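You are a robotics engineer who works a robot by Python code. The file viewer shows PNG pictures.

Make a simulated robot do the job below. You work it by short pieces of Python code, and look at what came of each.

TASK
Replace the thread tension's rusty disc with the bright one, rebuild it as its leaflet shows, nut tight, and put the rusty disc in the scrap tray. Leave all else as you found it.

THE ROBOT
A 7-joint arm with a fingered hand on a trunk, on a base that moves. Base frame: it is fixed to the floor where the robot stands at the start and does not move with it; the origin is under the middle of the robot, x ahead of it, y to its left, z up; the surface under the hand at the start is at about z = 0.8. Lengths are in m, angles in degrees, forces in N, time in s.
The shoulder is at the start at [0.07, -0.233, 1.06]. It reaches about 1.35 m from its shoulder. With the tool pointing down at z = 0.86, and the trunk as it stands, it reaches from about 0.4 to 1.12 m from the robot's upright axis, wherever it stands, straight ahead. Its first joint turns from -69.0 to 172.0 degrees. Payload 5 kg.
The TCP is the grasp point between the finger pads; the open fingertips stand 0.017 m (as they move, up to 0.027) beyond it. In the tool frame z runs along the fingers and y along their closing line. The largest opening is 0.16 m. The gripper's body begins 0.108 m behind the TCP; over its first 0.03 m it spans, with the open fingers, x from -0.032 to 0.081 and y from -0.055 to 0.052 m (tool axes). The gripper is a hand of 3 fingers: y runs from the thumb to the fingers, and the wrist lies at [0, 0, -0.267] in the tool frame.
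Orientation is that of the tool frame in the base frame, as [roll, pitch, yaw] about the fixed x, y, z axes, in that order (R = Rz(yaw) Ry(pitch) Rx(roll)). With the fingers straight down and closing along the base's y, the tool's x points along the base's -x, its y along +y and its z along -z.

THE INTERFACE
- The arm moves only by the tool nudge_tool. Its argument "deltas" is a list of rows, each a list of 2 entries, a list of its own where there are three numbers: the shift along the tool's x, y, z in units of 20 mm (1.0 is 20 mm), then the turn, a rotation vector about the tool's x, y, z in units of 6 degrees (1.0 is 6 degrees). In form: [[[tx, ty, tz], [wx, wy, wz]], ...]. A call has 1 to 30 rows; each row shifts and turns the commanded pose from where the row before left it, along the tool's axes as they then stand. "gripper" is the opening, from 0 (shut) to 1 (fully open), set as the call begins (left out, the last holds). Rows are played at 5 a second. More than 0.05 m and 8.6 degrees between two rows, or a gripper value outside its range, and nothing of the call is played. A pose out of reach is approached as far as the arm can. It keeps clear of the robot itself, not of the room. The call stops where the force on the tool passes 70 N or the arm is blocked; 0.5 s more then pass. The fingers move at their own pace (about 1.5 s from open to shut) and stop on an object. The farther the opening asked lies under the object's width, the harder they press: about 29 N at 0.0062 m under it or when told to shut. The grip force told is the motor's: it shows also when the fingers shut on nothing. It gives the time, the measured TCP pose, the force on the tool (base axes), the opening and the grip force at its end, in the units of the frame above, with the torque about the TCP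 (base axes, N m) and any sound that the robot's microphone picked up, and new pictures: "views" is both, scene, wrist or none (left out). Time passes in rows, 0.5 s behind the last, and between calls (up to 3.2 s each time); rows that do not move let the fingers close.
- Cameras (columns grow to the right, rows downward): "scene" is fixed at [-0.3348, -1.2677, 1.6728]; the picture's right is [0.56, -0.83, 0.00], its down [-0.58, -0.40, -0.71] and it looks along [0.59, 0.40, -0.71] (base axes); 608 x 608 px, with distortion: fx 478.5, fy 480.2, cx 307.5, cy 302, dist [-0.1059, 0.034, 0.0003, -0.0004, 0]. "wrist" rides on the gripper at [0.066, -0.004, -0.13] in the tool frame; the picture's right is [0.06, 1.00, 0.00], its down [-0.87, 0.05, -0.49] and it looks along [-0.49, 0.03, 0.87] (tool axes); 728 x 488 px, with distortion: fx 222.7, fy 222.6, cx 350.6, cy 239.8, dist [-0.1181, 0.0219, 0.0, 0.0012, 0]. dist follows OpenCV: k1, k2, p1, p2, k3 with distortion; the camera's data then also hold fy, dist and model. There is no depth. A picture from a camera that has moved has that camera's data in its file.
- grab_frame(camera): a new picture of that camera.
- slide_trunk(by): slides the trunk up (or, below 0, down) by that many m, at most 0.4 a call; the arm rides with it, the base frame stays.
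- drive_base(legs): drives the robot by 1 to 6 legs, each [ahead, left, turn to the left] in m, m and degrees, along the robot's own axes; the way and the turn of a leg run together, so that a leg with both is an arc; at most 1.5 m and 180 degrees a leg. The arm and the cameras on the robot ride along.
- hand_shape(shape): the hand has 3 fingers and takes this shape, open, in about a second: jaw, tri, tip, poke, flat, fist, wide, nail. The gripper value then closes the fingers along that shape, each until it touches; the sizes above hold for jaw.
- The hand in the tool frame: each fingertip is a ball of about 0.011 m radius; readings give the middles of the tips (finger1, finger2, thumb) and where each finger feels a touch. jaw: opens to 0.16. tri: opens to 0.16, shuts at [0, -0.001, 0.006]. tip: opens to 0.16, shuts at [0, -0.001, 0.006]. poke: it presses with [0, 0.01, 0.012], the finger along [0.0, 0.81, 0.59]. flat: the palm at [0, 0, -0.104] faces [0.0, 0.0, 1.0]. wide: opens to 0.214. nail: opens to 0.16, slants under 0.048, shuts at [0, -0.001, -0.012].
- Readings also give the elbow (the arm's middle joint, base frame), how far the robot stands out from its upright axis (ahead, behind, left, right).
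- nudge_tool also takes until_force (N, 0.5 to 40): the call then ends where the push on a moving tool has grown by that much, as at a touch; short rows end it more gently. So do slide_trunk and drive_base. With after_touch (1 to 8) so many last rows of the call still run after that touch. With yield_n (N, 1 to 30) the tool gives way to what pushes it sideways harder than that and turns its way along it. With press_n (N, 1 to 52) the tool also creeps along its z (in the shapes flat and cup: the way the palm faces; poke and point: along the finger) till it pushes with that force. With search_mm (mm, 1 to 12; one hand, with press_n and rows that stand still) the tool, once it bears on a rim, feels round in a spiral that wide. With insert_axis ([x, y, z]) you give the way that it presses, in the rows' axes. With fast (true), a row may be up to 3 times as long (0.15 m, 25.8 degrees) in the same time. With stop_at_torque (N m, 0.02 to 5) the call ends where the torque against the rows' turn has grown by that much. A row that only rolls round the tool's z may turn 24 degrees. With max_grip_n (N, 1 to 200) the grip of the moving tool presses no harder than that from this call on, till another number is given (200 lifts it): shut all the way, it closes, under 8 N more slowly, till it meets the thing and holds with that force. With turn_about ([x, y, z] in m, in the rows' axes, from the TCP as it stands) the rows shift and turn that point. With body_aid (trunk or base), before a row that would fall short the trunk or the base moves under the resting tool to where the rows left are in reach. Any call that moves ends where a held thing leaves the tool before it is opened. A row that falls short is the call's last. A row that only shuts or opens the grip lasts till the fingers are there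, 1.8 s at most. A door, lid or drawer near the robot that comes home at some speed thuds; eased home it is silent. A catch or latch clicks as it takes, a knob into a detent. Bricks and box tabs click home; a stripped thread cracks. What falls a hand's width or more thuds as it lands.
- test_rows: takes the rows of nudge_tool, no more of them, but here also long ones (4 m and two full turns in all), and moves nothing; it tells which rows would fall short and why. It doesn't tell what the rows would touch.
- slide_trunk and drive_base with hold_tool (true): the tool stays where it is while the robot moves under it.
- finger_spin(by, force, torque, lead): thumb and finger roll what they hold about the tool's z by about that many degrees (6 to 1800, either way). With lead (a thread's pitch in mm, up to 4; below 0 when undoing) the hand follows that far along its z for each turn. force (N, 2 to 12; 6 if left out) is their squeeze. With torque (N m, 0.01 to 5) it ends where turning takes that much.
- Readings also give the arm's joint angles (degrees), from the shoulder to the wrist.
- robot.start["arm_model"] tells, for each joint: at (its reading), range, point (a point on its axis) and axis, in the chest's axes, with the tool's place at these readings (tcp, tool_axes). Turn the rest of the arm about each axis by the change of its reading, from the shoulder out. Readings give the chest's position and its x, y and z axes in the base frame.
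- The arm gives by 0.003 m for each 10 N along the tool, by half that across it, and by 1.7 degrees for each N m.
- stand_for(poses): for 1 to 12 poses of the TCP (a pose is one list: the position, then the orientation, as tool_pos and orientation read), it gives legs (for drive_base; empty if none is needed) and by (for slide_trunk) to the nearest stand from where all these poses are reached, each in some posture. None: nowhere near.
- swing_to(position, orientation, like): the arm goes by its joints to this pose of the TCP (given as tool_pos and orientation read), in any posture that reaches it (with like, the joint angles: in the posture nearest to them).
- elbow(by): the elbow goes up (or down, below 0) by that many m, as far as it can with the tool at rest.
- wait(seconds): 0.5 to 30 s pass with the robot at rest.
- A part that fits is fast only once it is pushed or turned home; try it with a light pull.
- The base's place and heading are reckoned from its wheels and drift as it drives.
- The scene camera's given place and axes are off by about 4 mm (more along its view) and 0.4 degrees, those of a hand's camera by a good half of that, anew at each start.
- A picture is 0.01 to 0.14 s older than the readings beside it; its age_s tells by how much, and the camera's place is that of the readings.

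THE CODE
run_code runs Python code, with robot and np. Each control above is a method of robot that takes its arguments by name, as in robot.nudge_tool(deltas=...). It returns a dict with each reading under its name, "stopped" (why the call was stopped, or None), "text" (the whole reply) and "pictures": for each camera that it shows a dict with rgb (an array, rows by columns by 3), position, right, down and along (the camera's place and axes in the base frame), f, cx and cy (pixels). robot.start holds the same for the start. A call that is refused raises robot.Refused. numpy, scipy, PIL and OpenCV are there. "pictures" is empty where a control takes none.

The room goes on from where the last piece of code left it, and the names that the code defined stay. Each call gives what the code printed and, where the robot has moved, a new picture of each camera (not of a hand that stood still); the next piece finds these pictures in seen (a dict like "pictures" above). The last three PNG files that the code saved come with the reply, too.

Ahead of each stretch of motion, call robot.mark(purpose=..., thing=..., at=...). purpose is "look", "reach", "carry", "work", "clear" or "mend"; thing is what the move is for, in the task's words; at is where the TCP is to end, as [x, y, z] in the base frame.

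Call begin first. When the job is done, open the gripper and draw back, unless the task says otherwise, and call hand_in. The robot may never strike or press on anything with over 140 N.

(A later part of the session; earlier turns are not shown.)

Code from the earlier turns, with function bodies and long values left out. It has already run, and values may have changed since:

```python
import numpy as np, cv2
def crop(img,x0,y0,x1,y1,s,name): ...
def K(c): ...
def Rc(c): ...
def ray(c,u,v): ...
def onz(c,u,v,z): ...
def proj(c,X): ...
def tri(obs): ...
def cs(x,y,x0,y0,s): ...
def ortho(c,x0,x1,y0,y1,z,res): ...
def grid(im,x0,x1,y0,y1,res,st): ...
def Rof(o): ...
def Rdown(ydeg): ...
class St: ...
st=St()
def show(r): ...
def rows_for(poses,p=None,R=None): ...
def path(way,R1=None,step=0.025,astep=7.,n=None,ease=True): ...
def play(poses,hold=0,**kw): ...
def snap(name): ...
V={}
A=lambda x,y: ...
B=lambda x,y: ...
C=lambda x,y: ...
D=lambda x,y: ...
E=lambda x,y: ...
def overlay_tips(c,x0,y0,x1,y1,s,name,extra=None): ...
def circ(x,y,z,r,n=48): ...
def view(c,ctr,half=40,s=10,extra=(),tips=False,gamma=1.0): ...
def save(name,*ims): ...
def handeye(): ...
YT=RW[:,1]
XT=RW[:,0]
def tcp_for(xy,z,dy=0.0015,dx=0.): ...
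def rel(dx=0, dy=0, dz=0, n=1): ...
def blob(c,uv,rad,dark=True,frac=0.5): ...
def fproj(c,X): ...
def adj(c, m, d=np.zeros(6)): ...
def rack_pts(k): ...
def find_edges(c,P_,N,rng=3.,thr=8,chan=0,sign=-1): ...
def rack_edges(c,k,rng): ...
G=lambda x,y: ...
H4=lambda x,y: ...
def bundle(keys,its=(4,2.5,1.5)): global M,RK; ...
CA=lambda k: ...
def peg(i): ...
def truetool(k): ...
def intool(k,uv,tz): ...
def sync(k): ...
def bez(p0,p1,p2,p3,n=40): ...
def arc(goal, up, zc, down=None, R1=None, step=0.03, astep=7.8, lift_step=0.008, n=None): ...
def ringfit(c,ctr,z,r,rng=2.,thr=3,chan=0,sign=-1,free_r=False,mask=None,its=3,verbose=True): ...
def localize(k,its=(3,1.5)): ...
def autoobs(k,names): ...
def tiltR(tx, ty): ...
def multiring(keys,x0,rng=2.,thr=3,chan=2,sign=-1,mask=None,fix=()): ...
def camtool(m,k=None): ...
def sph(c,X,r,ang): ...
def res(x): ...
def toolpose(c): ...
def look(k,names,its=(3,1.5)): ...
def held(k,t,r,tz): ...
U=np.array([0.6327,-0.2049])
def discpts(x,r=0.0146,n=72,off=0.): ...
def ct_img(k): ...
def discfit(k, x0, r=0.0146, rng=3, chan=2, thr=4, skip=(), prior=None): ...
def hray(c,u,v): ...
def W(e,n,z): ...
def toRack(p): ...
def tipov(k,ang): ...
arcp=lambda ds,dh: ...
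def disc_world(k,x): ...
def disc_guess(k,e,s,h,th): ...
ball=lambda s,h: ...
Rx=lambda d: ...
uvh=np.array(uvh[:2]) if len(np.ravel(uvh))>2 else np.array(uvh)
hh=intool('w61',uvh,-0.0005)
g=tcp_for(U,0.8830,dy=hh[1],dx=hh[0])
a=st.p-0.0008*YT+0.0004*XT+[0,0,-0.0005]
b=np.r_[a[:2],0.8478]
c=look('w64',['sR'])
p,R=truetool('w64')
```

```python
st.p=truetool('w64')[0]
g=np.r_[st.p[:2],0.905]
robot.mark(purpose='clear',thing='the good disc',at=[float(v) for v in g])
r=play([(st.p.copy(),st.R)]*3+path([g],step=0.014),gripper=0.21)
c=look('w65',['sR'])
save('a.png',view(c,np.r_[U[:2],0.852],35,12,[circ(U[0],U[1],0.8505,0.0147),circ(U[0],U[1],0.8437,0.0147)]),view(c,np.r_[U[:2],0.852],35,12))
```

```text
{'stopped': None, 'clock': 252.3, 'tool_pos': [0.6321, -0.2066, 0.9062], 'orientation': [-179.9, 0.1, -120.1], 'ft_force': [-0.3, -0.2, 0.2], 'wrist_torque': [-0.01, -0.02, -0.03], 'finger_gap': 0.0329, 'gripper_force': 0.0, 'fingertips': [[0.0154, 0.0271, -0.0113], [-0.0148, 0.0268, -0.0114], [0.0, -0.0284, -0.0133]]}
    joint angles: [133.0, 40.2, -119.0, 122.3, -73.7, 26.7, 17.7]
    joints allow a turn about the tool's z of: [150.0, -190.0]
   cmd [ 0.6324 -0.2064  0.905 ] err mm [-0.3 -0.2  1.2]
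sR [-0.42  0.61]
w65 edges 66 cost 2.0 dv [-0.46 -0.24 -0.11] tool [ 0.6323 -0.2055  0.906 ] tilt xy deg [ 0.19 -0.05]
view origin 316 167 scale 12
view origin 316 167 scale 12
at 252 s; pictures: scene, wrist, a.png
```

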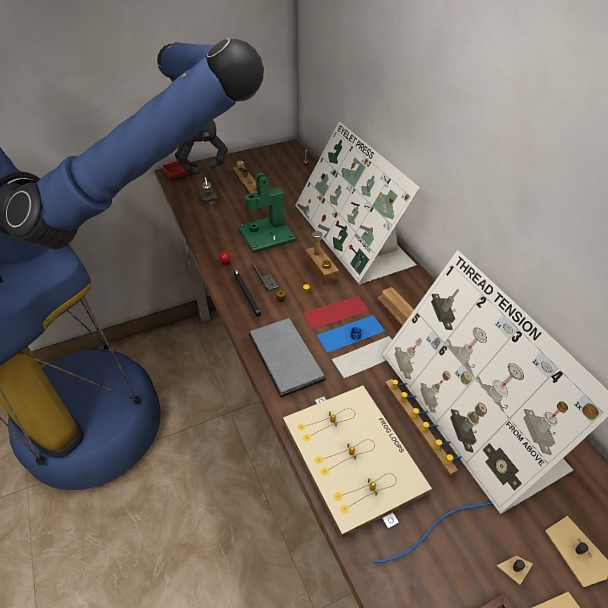

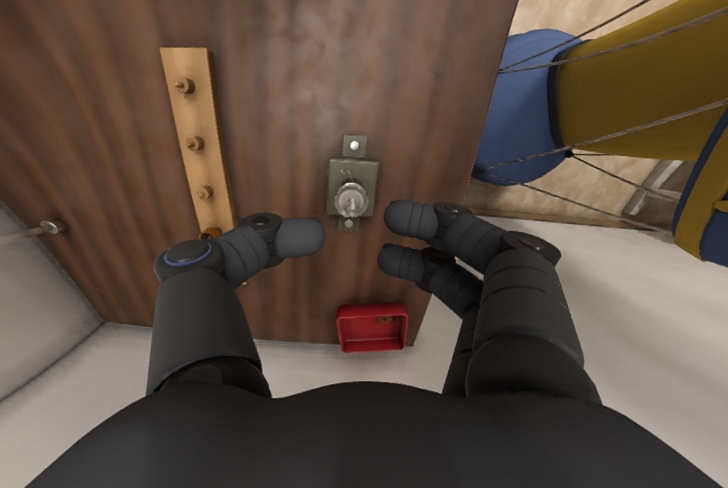

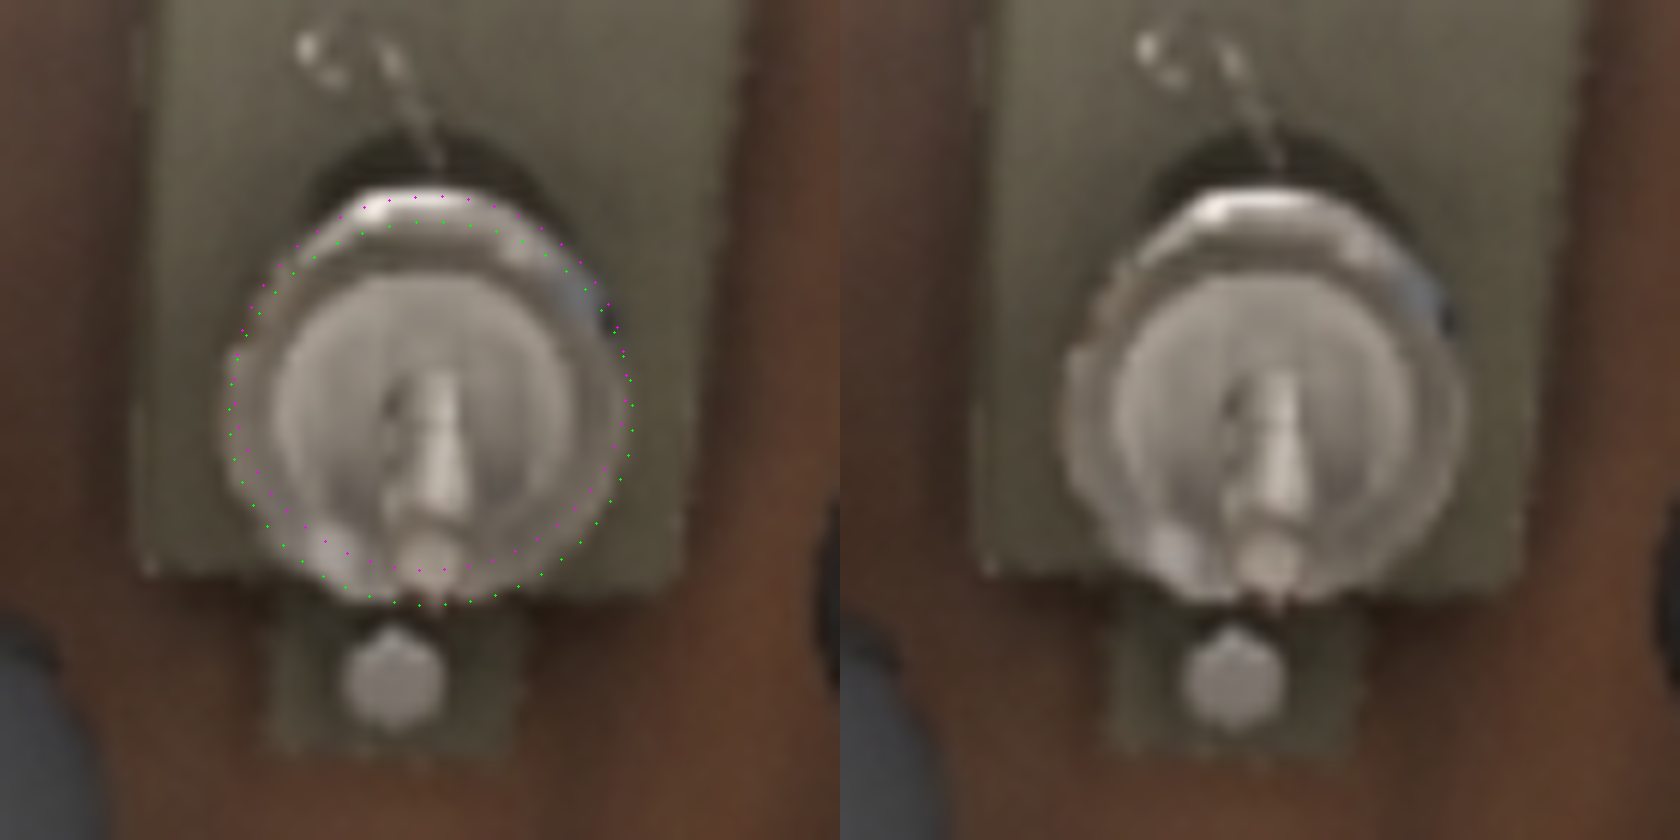

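```python
st.p=truetool('w65')[0]
cupxy=np.array([0.7994,-0.2348])+(-0.0007*XT+0.0033*YT)[:2]
print(cupxy,peg(4))
g=tcp_for(cupxy,0.850,dy=0.0025,dx=-0.0005)
robot.mark(purpose='reach',thing='the brass cup with the spring',at=[float(g[0]),float(g[1]),0.8335])
r=robot.hand_shape(shape='tip');show(r)
r=play(arc(g,0.0,0.915,down=0.895,step=0.025),gripper=0.21)
c=look('w66',['sL','p3sh'])
xc=ringfit(c,cupxy,0.8305,0.0101,chan=0)
p,R=truetool('w66');print('cup top in tool',R.T@(np.r_[xc[:2],0.8305]-p)*1e3)
save('a.png',view(c,np.r_[cupxy,0.832],40,11,[circ(xc[0],xc[1],0.8305,0.0101),circ(xc[0],xc[1],0.8205,0.0101)]))
```

```text
[ 0.79689212 -0.23254378] [ 0.79666568 -0.23258777]
{'stopped': None, 'clock': 253.2, 'tool_pos': [0.6321, -0.2065, 0.9057], 'orientation': [-179.9, 0.0, -120.1], 'ft_force': [-0.1, 0.1, -0.6], 'wrist_torque': [-0.02, 0.02, 0.0], 'finger_gap': 0.1573, 'gripper_force': 0.1, 'fingertips': [[0.0151, 0.0872, 0.0067], [-0.0149, 0.0866, 0.0077], [0.0001, -0.0904, 0.0047]]}
    joint angles: [133.0, 40.2, -119.0, 122.3, -73.7, 26.7, 17.8]
{'stopped': None, 'clock': 255.7, 'tool_pos': [0.8001, -0.2347, 0.8493], 'orientation': [-180.0, 0.0, -120.1], 'ft_force': [0.3, -0.4, 0.1], 'wrist_torque': [-0.02, -0.02, 0.05], 'finger_gap': 0.0355, 'gripper_force': 0.1, 'fingertips': [[0.015, 0.0265, 0.0055], [-0.0149, 0.0274, 0.0061], [-0.0001, -0.0309, 0.0055]]}
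    joint angles: [124.9, 33.2, -125.6, 99.1, -70.9, 25.5, 1.3]
    joints allow a turn about the tool's z of: [170.0, -180.0]
   cmd [ 0.7988 -0.2342  0.85  ] err mm [ 1.3 -0.5 -0.7]
sL [0.09 0.56]
ring [ 0.77095 -0.27491  0.00594] n 60 rms 0.24
p3sh [0.86 0.53]
w66 edges 46 cost 8.3 dv [ 0.4  -0.54  0.39] tool [ 0.8    -0.2342  0.8502] tilt xy deg [ 0.14 -0.02]
ring [ 0.79674 -0.23285  0.0101 ] n 19 rms 0.55
cup top in tool [ 0.50133723  3.50714552 19.65489962]
view origin 317 178 scale 11
at 256 s; pictures: scene, wrist, a.png
```

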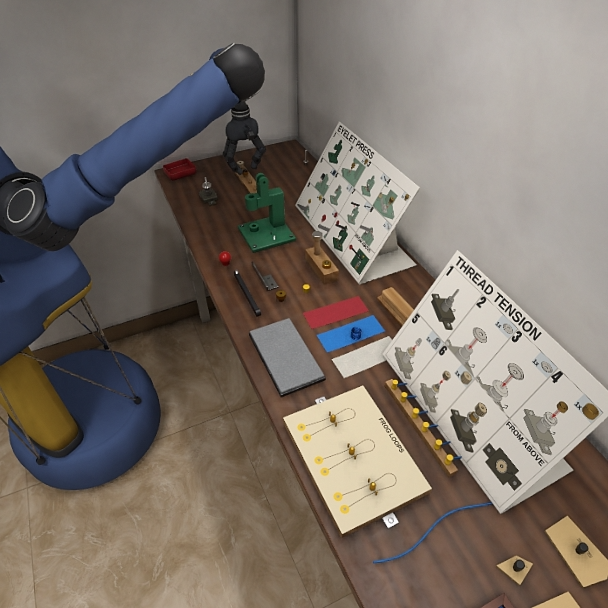

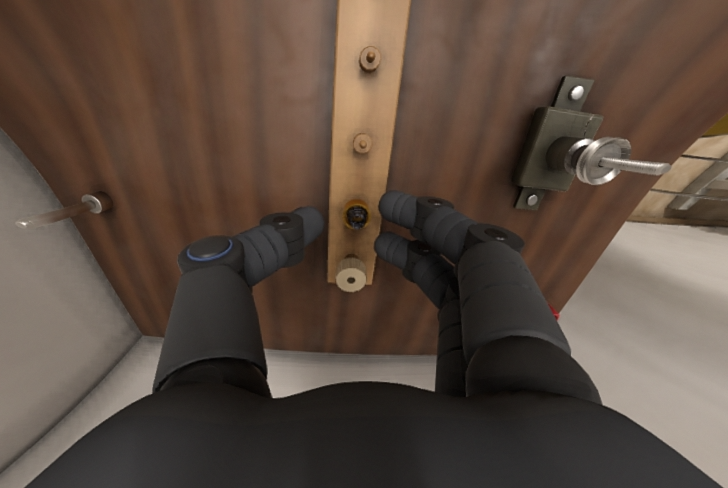

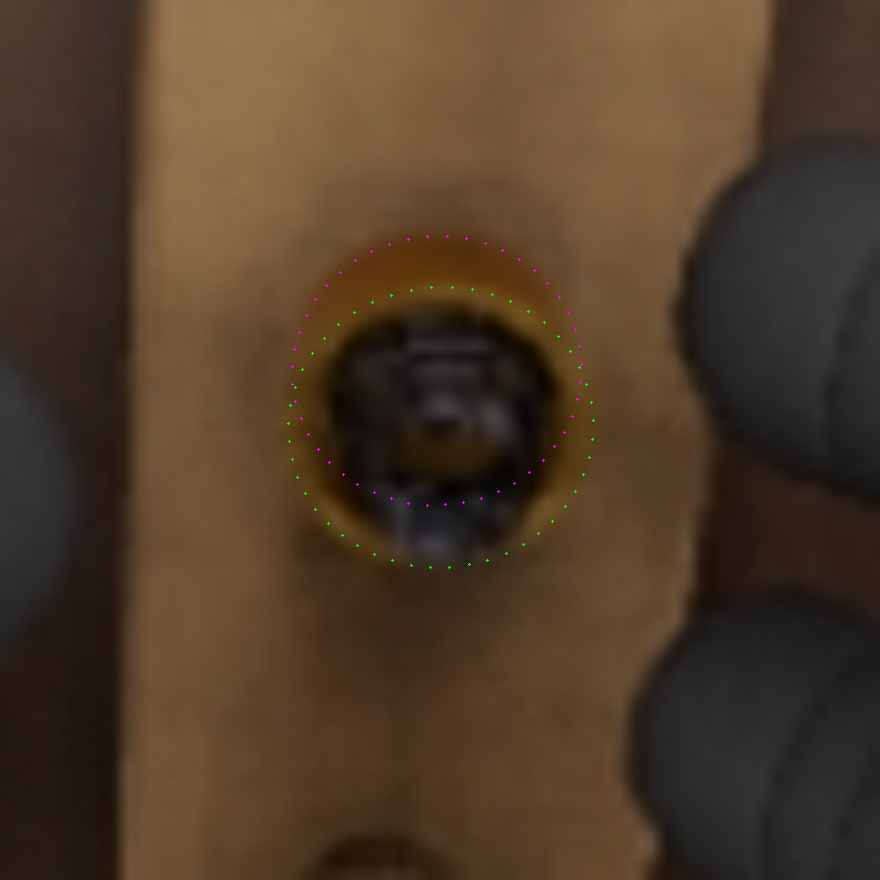

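```python
st.p=truetool('w66')[0]
g=tcp_for(xc[:2],0.8330,dy=0.003,dx=-0.0003)
r=play(path([g],step=0.006),until_force=3)
c=look('w67',['sL','p3sh'])
p,R=truetool('w67');print('cup top in tool',R.T@(np.r_[xc[:2],0.8305]-p)*1e3)
save('a.png',view(c,np.r_[cupxy,0.832],40,11,[circ(xc[0],xc[1],0.8305,0.0101),circ(xc[0],xc[1],0.8205,0.0101)]))
c6=CA('w66');save('b.png',view(c6,np.r_[U[:2],0.852],50,9))
```

```text
{'stopped': None, 'clock': 257.0, 'tool_pos': [0.7967, -0.2354, 0.8305], 'orientation': [-180.0, 0.0, -120.1], 'ft_force': [-0.6, 0.1, 0.8], 'wrist_torque': [-0.01, -0.02, 0.03], 'finger_gap': 0.0343, 'gripper_force': 0.0, 'fingertips': [[0.0155, 0.0271, 0.006], [-0.0149, 0.0274, 0.0061], [0.0, -0.0291, 0.0048]]}
    joint angles: [123.6, 33.6, -125.6, 99.7, -70.1, 24.0, 1.8]
    joints allow a turn about the tool's z of: [170.0, -180.0]
   cmd [ 0.7992 -0.2346  0.833 ] err mm [-2.5 -0.8 -2.5]
sL [-0.24  0.12]
ring [ 0.77129 -0.27551  0.00607] n 60 rms 0.36
p3sh [ 0.03 -0.07]
w67 edges 39 cost 6.2 dv [0.05 0.02 0.18] tool [ 0.7987 -0.2347  0.8322] tilt xy deg [ 0.17 -0.14]
cup top in tool [-0.64976532  2.63959963  1.70507597]
view origin 316 190 scale 11
view origin 560 112 scale 9
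at 257 s; pictures: scene, wrist, a.png, b.png
```

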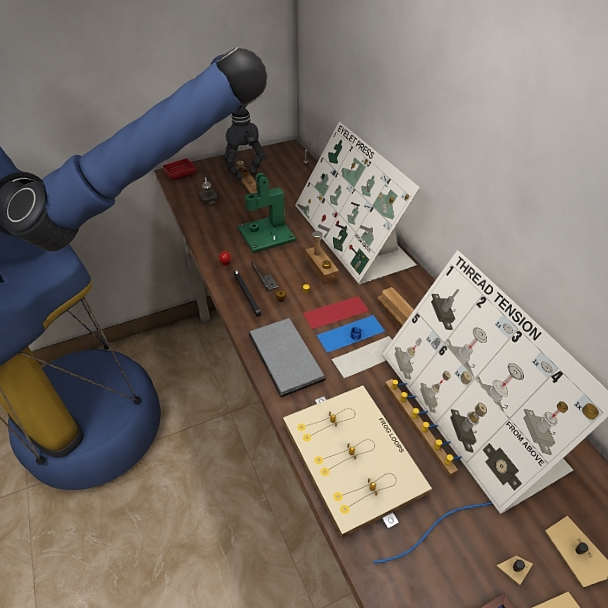

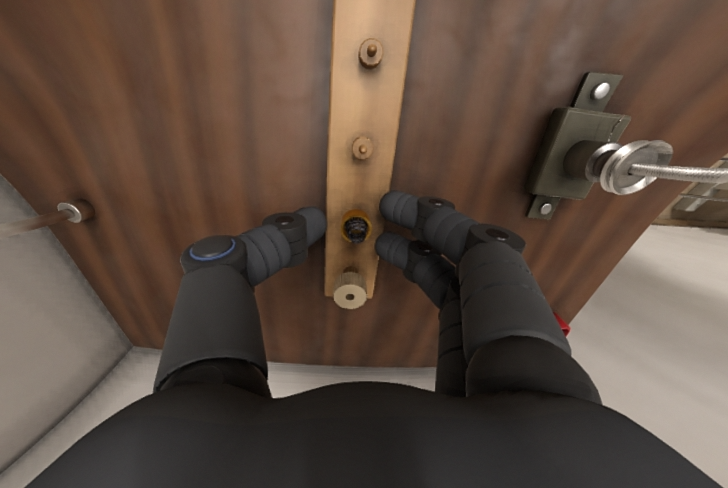

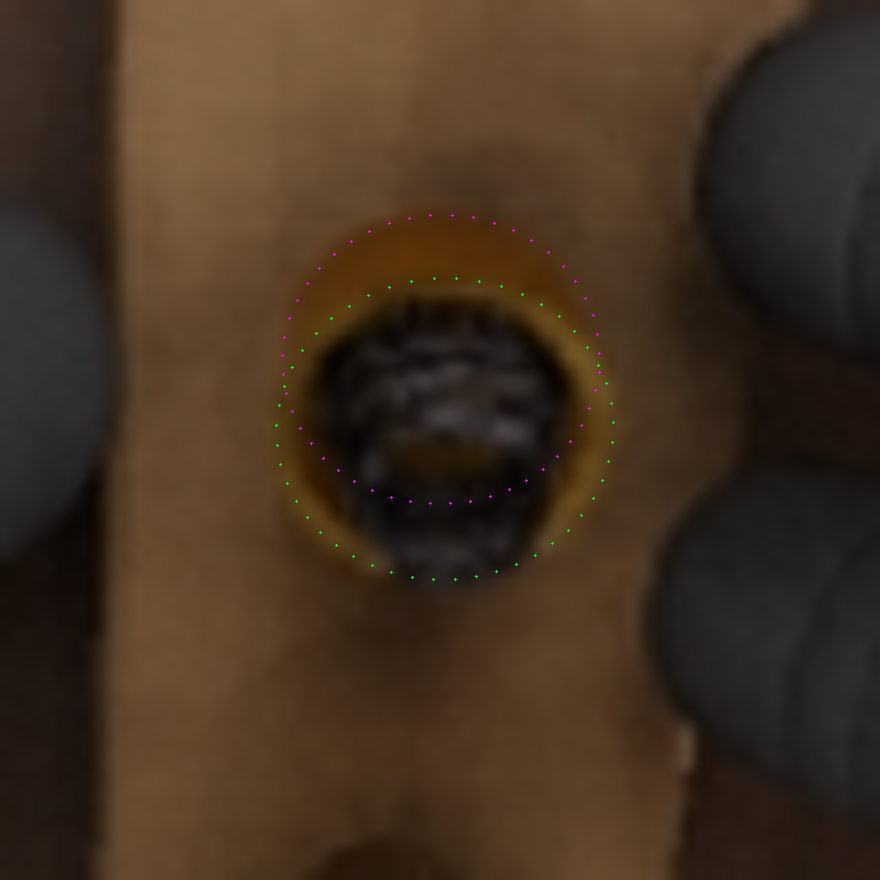

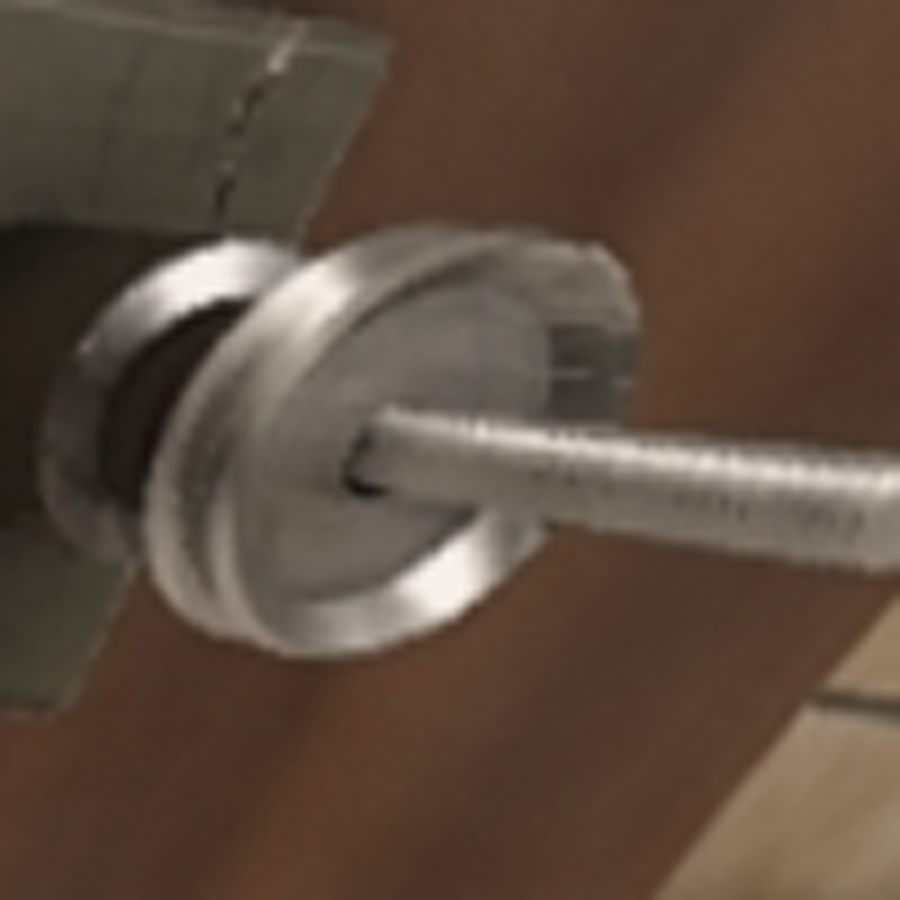

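```python
st.p=truetool('w67')[0]
r=play([(st.p+[0,0,0.0012],st.R)],hold=5,gripper=0,max_grip_n=7)
c=look('w68',['sL','p3sh'])
p,R=truetool('w68');print('cup top in tool',R.T@(np.r_[xc[:2],0.8305]-p)*1e3)
save('a.png',view(c,np.r_[cupxy,0.832],40,11,[circ(xc[0],xc[1],0.8305,0.0101),circ(xc[0],xc[1],0.8205,0.0101)]))
```

```text
{'stopped': None, 'clock': 258.7, 'tool_pos': [0.798, -0.2345, 0.8337], 'orientation': [-179.9, 0.0, -120.1], 'ft_force': [-0.8, -0.3, -0.3], 'wrist_torque': [0.03, 0.01, -0.01], 'finger_gap': 0.0102, 'gripper_force': 3.8, 'fingertips': [[0.0149, 0.0138, 0.0059], [-0.015, 0.0165, 0.0059], [-0.0003, -0.0178, 0.0047]]}
    mean force: [0.12, -0.13, -0.13]
    touch: [[0.0073, 0.0088, 0.0063], [-0.0087, 0.0099, 0.0057], [-0.0006, -0.0059, 0.0051]]
    joint angles: [123.7, 33.6, -125.6, 99.7, -70.2, 24.1, 1.8]
    joints allow a turn about the tool's z of: [170.0, -180.0]
   cmd [ 0.7987 -0.2347  0.8334] err mm [-0.7  0.2  0.3]
sL [0.67 0.72]
ring [ 0.77131 -0.27505  0.00602] n 60 rms 0.28
p3sh [0.31 0.64]
w68 edges 38 cost 7.3 dv [ 0.08 -0.33 -0.24] tool [ 0.7988 -0.2347  0.8338] tilt xy deg [ 0.13 -0.2 ]
cup top in tool [-0.56668948  2.72593618  3.33289555]
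view origin 316 189 scale 11
at 259 s; pictures: scene, wrist, a.png
```

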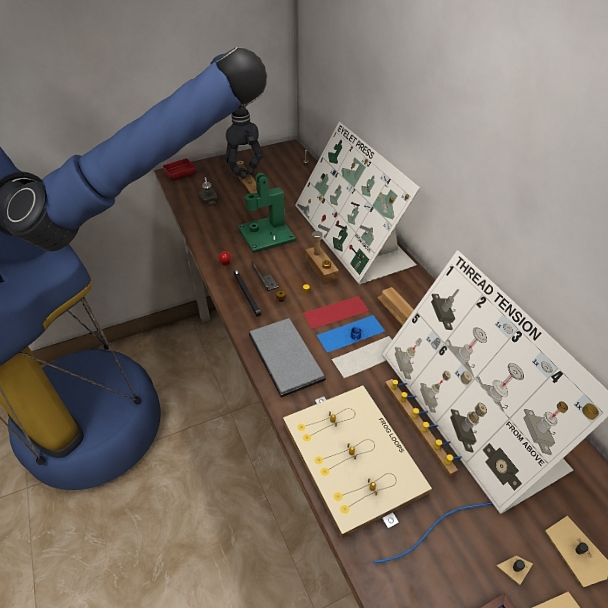

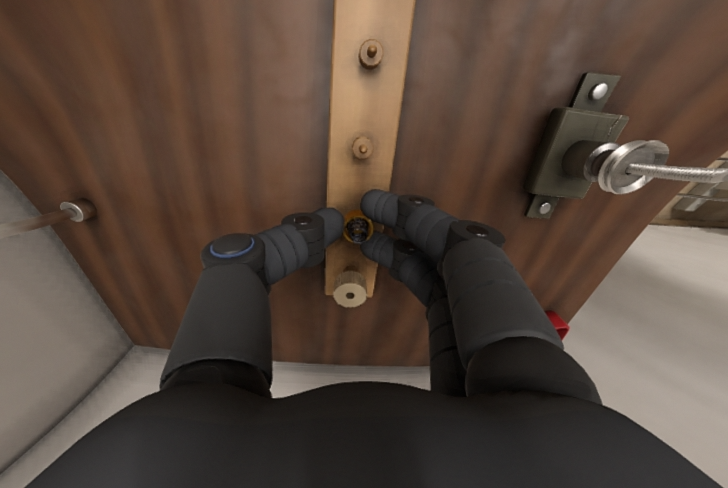

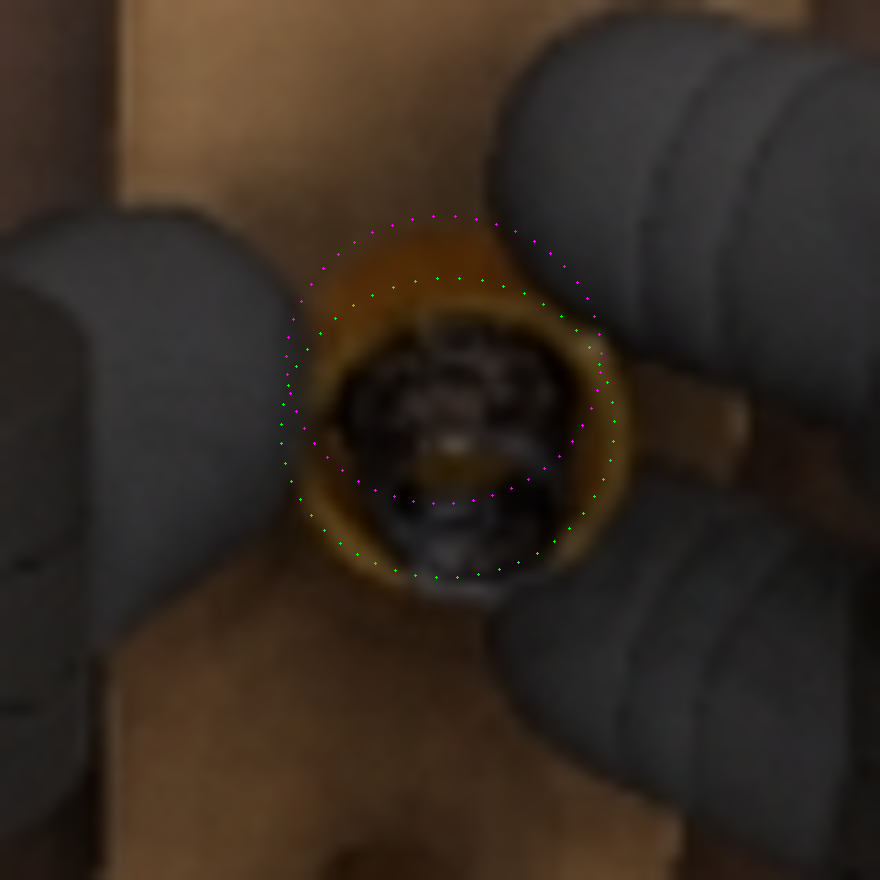

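```python
st.p=truetool('w68')[0]
robot.mark(purpose='carry',thing='the brass cup with the spring',at=[float(U[0]),float(U[1]),0.866])
r=play(path([st.p+[0,0,0.016]],n=4))
c=look('w69',['sL','p3sh'])
p,R=truetool('w69')
cc=p+R@np.array([-0.0012,0.0037,0.0033])
def cupview(k,cx,cy,tz=0.0033):
    p,R=truetool(k);c=CA(k)
    f=lambda z,rr:(p+(R@circ(cx,cy,z,rr).T).T)
    return view(c,p+R@np.array([cx,cy,tz]),25,17,[f(tz,0.0101),f(tz+0.01,0.0101),f(tz,0.0085)],gamma=0.7)
save('a.png',cupview('w69',-0.0014,0.0038))
```

```text
{'stopped': None, 'clock': 260.0, 'tool_pos': [0.7984, -0.2353, 0.8496], 'orientation': [-180.0, 0.0, -120.1], 'ft_force': [-0.1, -0.3, 0.1], 'wrist_torque': [0.02, -0.01, -0.03], 'finger_gap': 0.0096, 'gripper_force': 6.4, 'fingertips': [[0.0155, 0.0129, 0.007], [-0.0139, 0.0157, 0.0051], [0.0002, -0.0161, 0.005]]}
    touch: [[0.0078, 0.008, 0.0062], [-0.0088, 0.0105, 0.006], [-0.0009, -0.0063, 0.005]]
    joint angles: [125.1, 33.3, -125.9, 99.4, -70.5, 25.5, 1.4]
    joints allow a turn about the tool's z of: [170.0, -180.0]
   cmd [ 0.7988 -0.2347  0.8498] err mm [-0.4 -0.6 -0.2]
sL [-0.03  0.44]
ring [ 0.7711  -0.27497  0.00592] n 60 rms 0.23
p3sh [0.62 0.56]
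w69 edges 46 cost 8.8 dv [ 0.32 -0.52  0.48] tool [ 0.7988 -0.2351  0.8497] tilt xy deg [ 0.13 -0.15]
view origin 333 204 scale 17
at 260 s; pictures: scene, wrist, a.png
```

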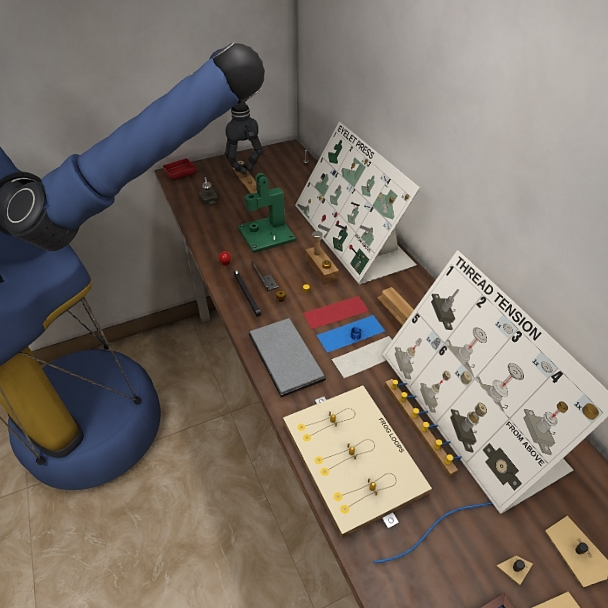

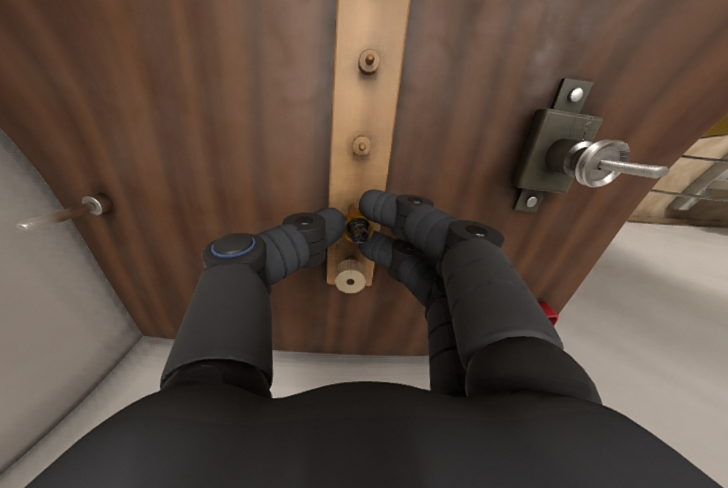

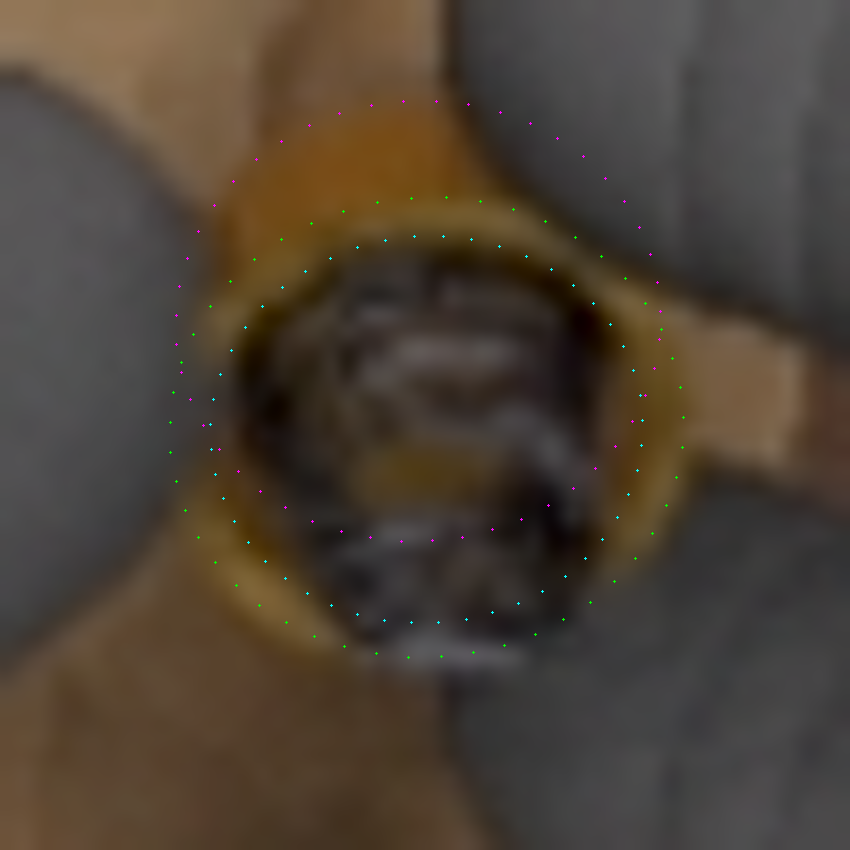

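```python
st.p=truetool('w69')[0]
g=tcp_for(U,0.8945,dy=0.0039,dx=-0.0014)
r=play(arc(g,0.012,0.925,down=0.92,step=0.022,lift_step=0.012))
c=look('w70',['sR'])
p,R=truetool('w70')
print('stud top in tool',R.T@(np.r_[U[:2],0.8775]-p)*1e3)
save('a.png',cupview('w70',-0.0014,0.0039),view(c,np.r_[U[:2],0.865],25,17,[circ(U[0],U[1],0.8505,0.0147),circ(U[0],U[1],0.8775,0.003)]))
```

```text
{'stopped': None, 'clock': 263.1, 'tool_pos': [0.6335, -0.2083, 0.8937], 'orientation': [-179.9, 0.0, -120.1], 'ft_force': [0.4, 0.9, 0.7], 'wrist_torque': [-0.01, 0.01, 0.02], 'finger_gap': 0.009, 'gripper_force': 6.7, 'fingertips': [[0.0155, 0.0129, 0.007], [-0.0139, 0.0157, 0.0051], [0.0002, -0.0161, 0.005]]}
    touch: [[0.008, 0.0075, 0.0066], [-0.009, 0.0092, 0.0057], [-0.0012, -0.006, 0.0059]]
    joint angles: [132.5, 40.1, -119.8, 122.3, -73.0, 25.8, 17.8]
    joints allow a turn about the tool's z of: [150.0, -190.0]
   cmd [ 0.6354 -0.2081  0.8945] err mm [-1.9 -0.2 -0.8]
sR [-0.91 -1.42]
w70 edges 68 cost 3.6 dv [-0.13  1.27  0.39] tool [ 0.6347 -0.207   0.8942] tilt xy deg [ 0.18 -0.07]
stud top in tool [-0.82713978  2.8441566  16.68727917]
view origin 333 204 scale 17
view origin 330 188 scale 17
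at 263 s; pictures: scene, wrist, a.png
```

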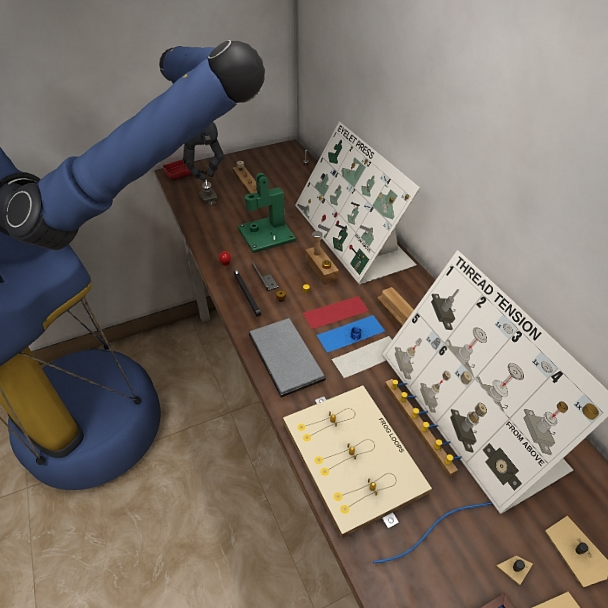

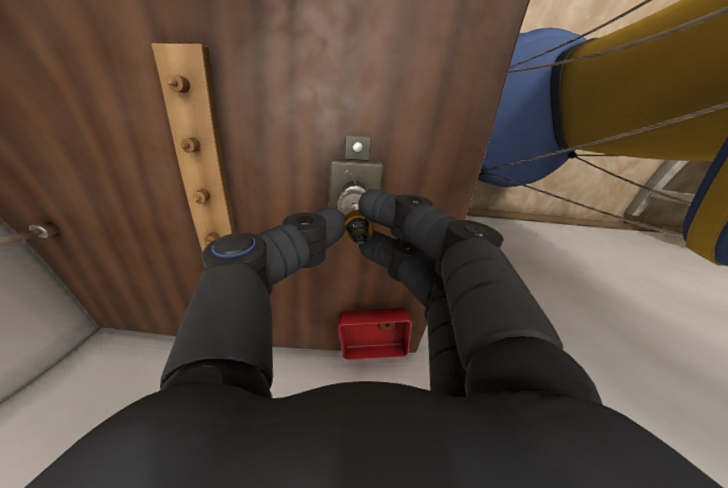

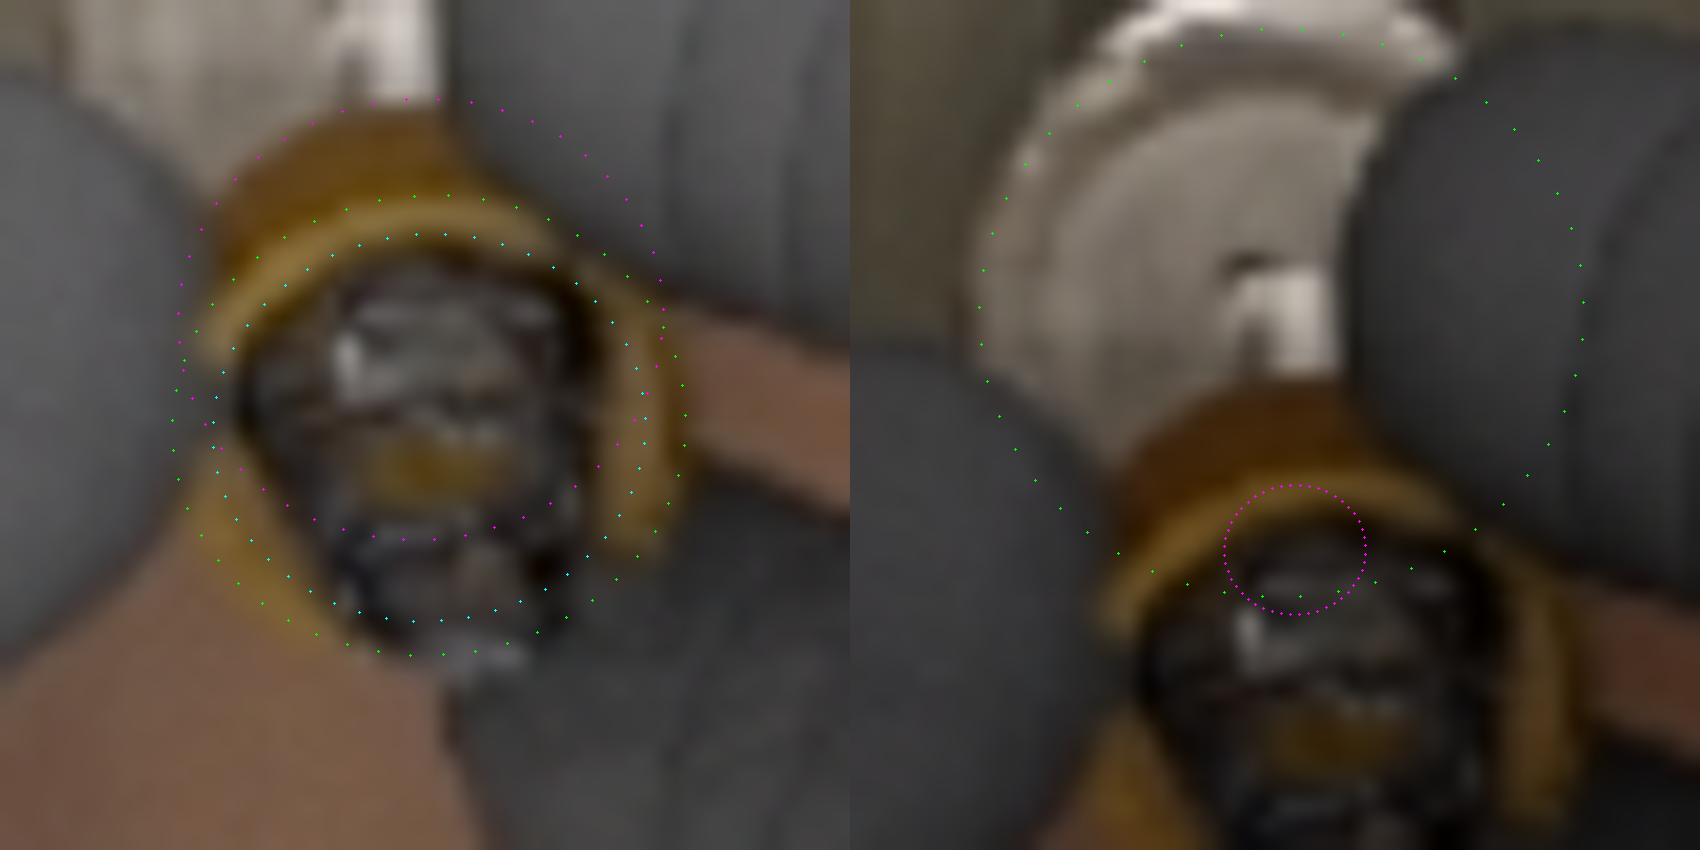

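```python
st.p=truetool('w70')[0]
a=st.p+0.0006*XT-0.0009*YT+[0,0,-0.0012]
b=np.r_[a[:2],0.8845]
r=play(path([a],n=1)+[(a+(b-a)*t,st.R) for t in np.linspace(0,1,5)[1:]],until_force=2)
c=look('w71',['sR'])
p,R=truetool('w71')
print('stud top in tool',R.T@(np.r_[U[:2],0.8775]-p)*1e3)
save('a.png',cupview('w71',-0.0014,0.0039),view(c,np.r_[U[:2],0.865],25,17,[circ(U[0],U[1],0.8505,0.0147),circ(U[0],U[1],0.8775,0.003)]))
```

```text
{'stopped': "stopped in row 5: the force on the tool changed by as much as was asked; the commanded pose now lies on the row's line, as far along as the tool got", 'clock': 264.7, 'tool_pos': [0.635, -0.2104, 0.889], 'orientation': [-179.9, 0.0, -120.1], 'ft_force': [-0.9, -0.4, -1.2], 'wrist_torque': [0.0, -0.01, -0.02], 'finger_gap': 0.0096, 'gripper_force': 7.0, 'fingertips': [[0.0155, 0.0129, 0.007], [-0.0151, 0.0151, 0.0055], [0.0002, -0.0161, 0.005]]}
    touch: [[0.0076, 0.0079, 0.0053], [-0.0093, 0.01, 0.006], [-0.0008, -0.0072, 0.0061]]
    joint angles: [132.0, 40.4, -119.9, 122.3, -73.0, 25.2, 17.5]
    joints allow a turn about the tool's z of: [150.0, -190.0]
    stopped in row 5: the force on the tool changed by as much as was asked; the commanded pose now lies on the row's line, as far along as the tool got
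   cmd [ 0.6352 -0.208   0.8845] err mm [-0.2 -2.4  4.5]
sR [-1.54 -0.87]
w71 edges 67 cost 3.7 dv [-0.72  1.09  0.1 ] tool [ 0.6357 -0.2095  0.8887] tilt xy deg [ 0.12 -0.1 ]
stud top in tool [-2.50047587  4.88585533 11.13845759]
view origin 333 204 scale 17
view origin 333 193 scale 17
at 265 s; pictures: scene, wrist, a.png
```

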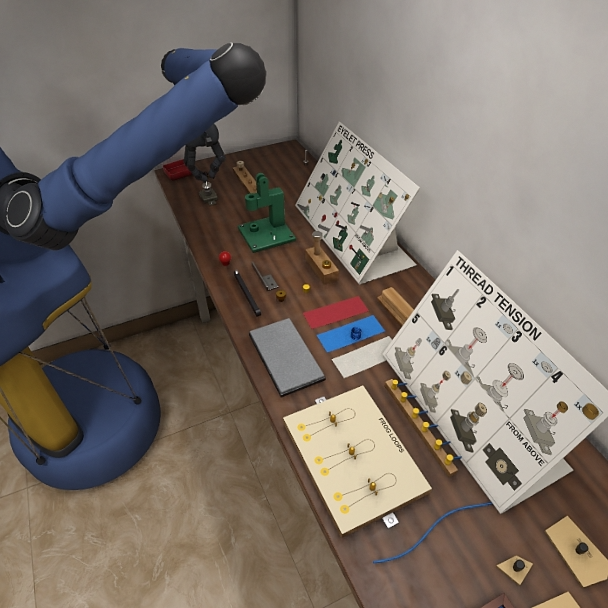

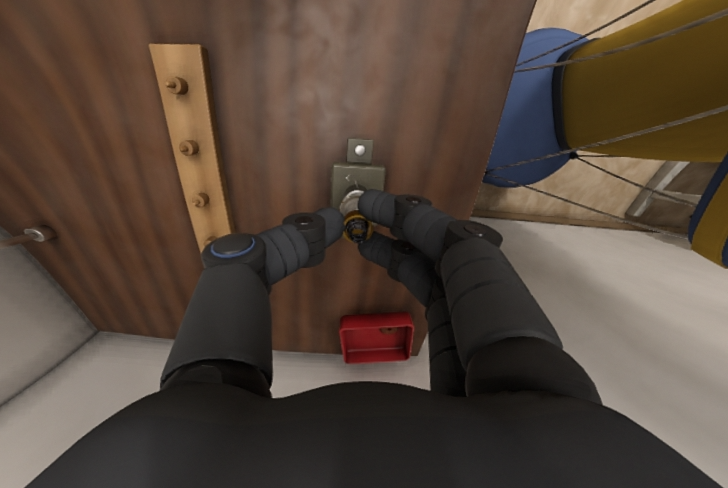

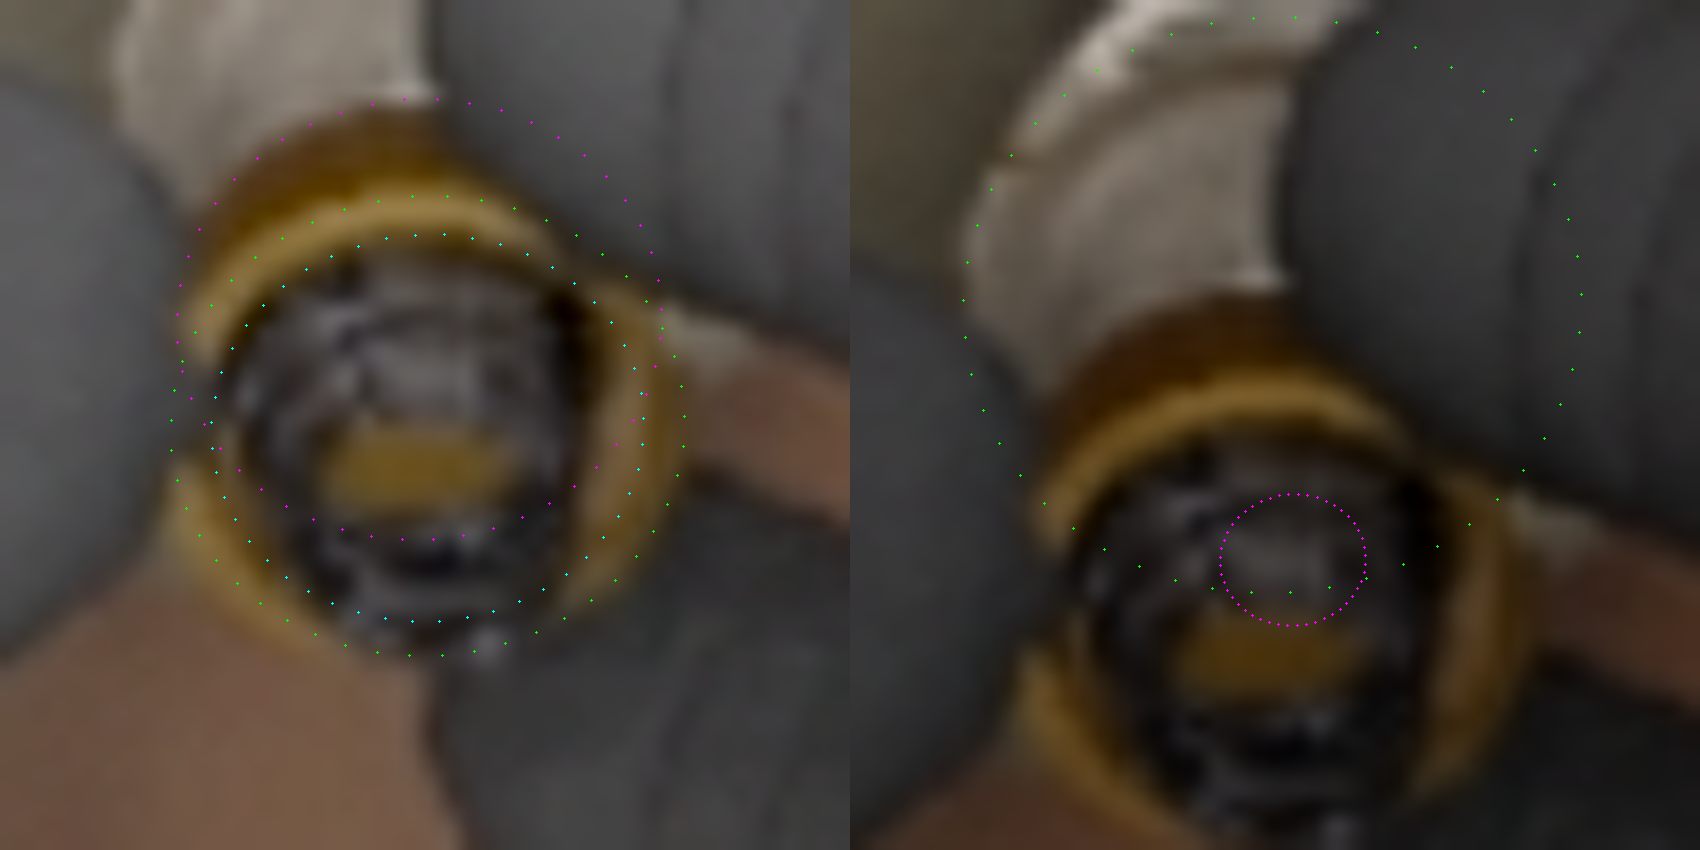

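```python
st.p=truetool('w71')[0]
a=st.p-0.0008*XT+0.0011*YT+[0,0,-0.0003]
b=np.r_[a[:2],0.880]
r=play(path([a],n=1)+[(a+(b-a)*t,st.R) for t in np.linspace(0,1,5)[1:]],until_force=3)
c=look('w72',['sR'])
p,R=truetool('w72')
print('stud top in tool',R.T@(np.r_[U[:2],0.8775]-p)*1e3)
save('a.png',cupview('w72',-0.0014,0.0039),view(c,np.r_[U[:2],0.865],25,17,[circ(U[0],U[1],0.8505,0.0147),circ(U[0],U[1],0.8775,0.003)]))
```

```text
{'stopped': "stopped in row 3: the force on the tool changed by as much as was asked; the commanded pose now lies on the row's line, as far along as the tool got", 'clock': 265.9, 'tool_pos': [0.6342, -0.2093, 0.8878], 'orientation': [-179.9, 0.0, -120.1], 'ft_force': [0.2, 0.3, 1.8], 'wrist_torque': [0.0, 0.01, 0.01], 'finger_gap': 0.0093, 'gripper_force': 7.0, 'fingertips': [[0.0149, 0.0121, 0.0064], [-0.0148, 0.0151, 0.0055], [0.0002, -0.0161, 0.005]]}
    touch: [[0.0083, 0.0071, 0.0049], [-0.0088, 0.0101, 0.0058], [-0.001, -0.0066, 0.005]]
    joint angles: [131.8, 40.4, -119.7, 122.4, -73.0, 25.2, 17.6]
    joints allow a turn about the tool's z of: [150.0, -190.0]
    stopped in row 3: the force on the tool changed by as much as was asked; the commanded pose now lies on the row's line, as far along as the tool got
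   cmd [ 0.6351 -0.2083  0.88  ] err mm [-0.9 -1.   7.8]
sR [-1.08 -0.95]
w72 edges 67 cost 3.3 dv [-0.36  1.06 -0.1 ] tool [ 0.6352 -0.2088  0.8883] tilt xy deg [0.13 0.01]
stud top in tool [-2.04947419  4.14741742 10.77138095]
view origin 333 204 scale 17
view origin 332 193 scale 17
at 266 s; pictures: scene, wrist, a.png
```

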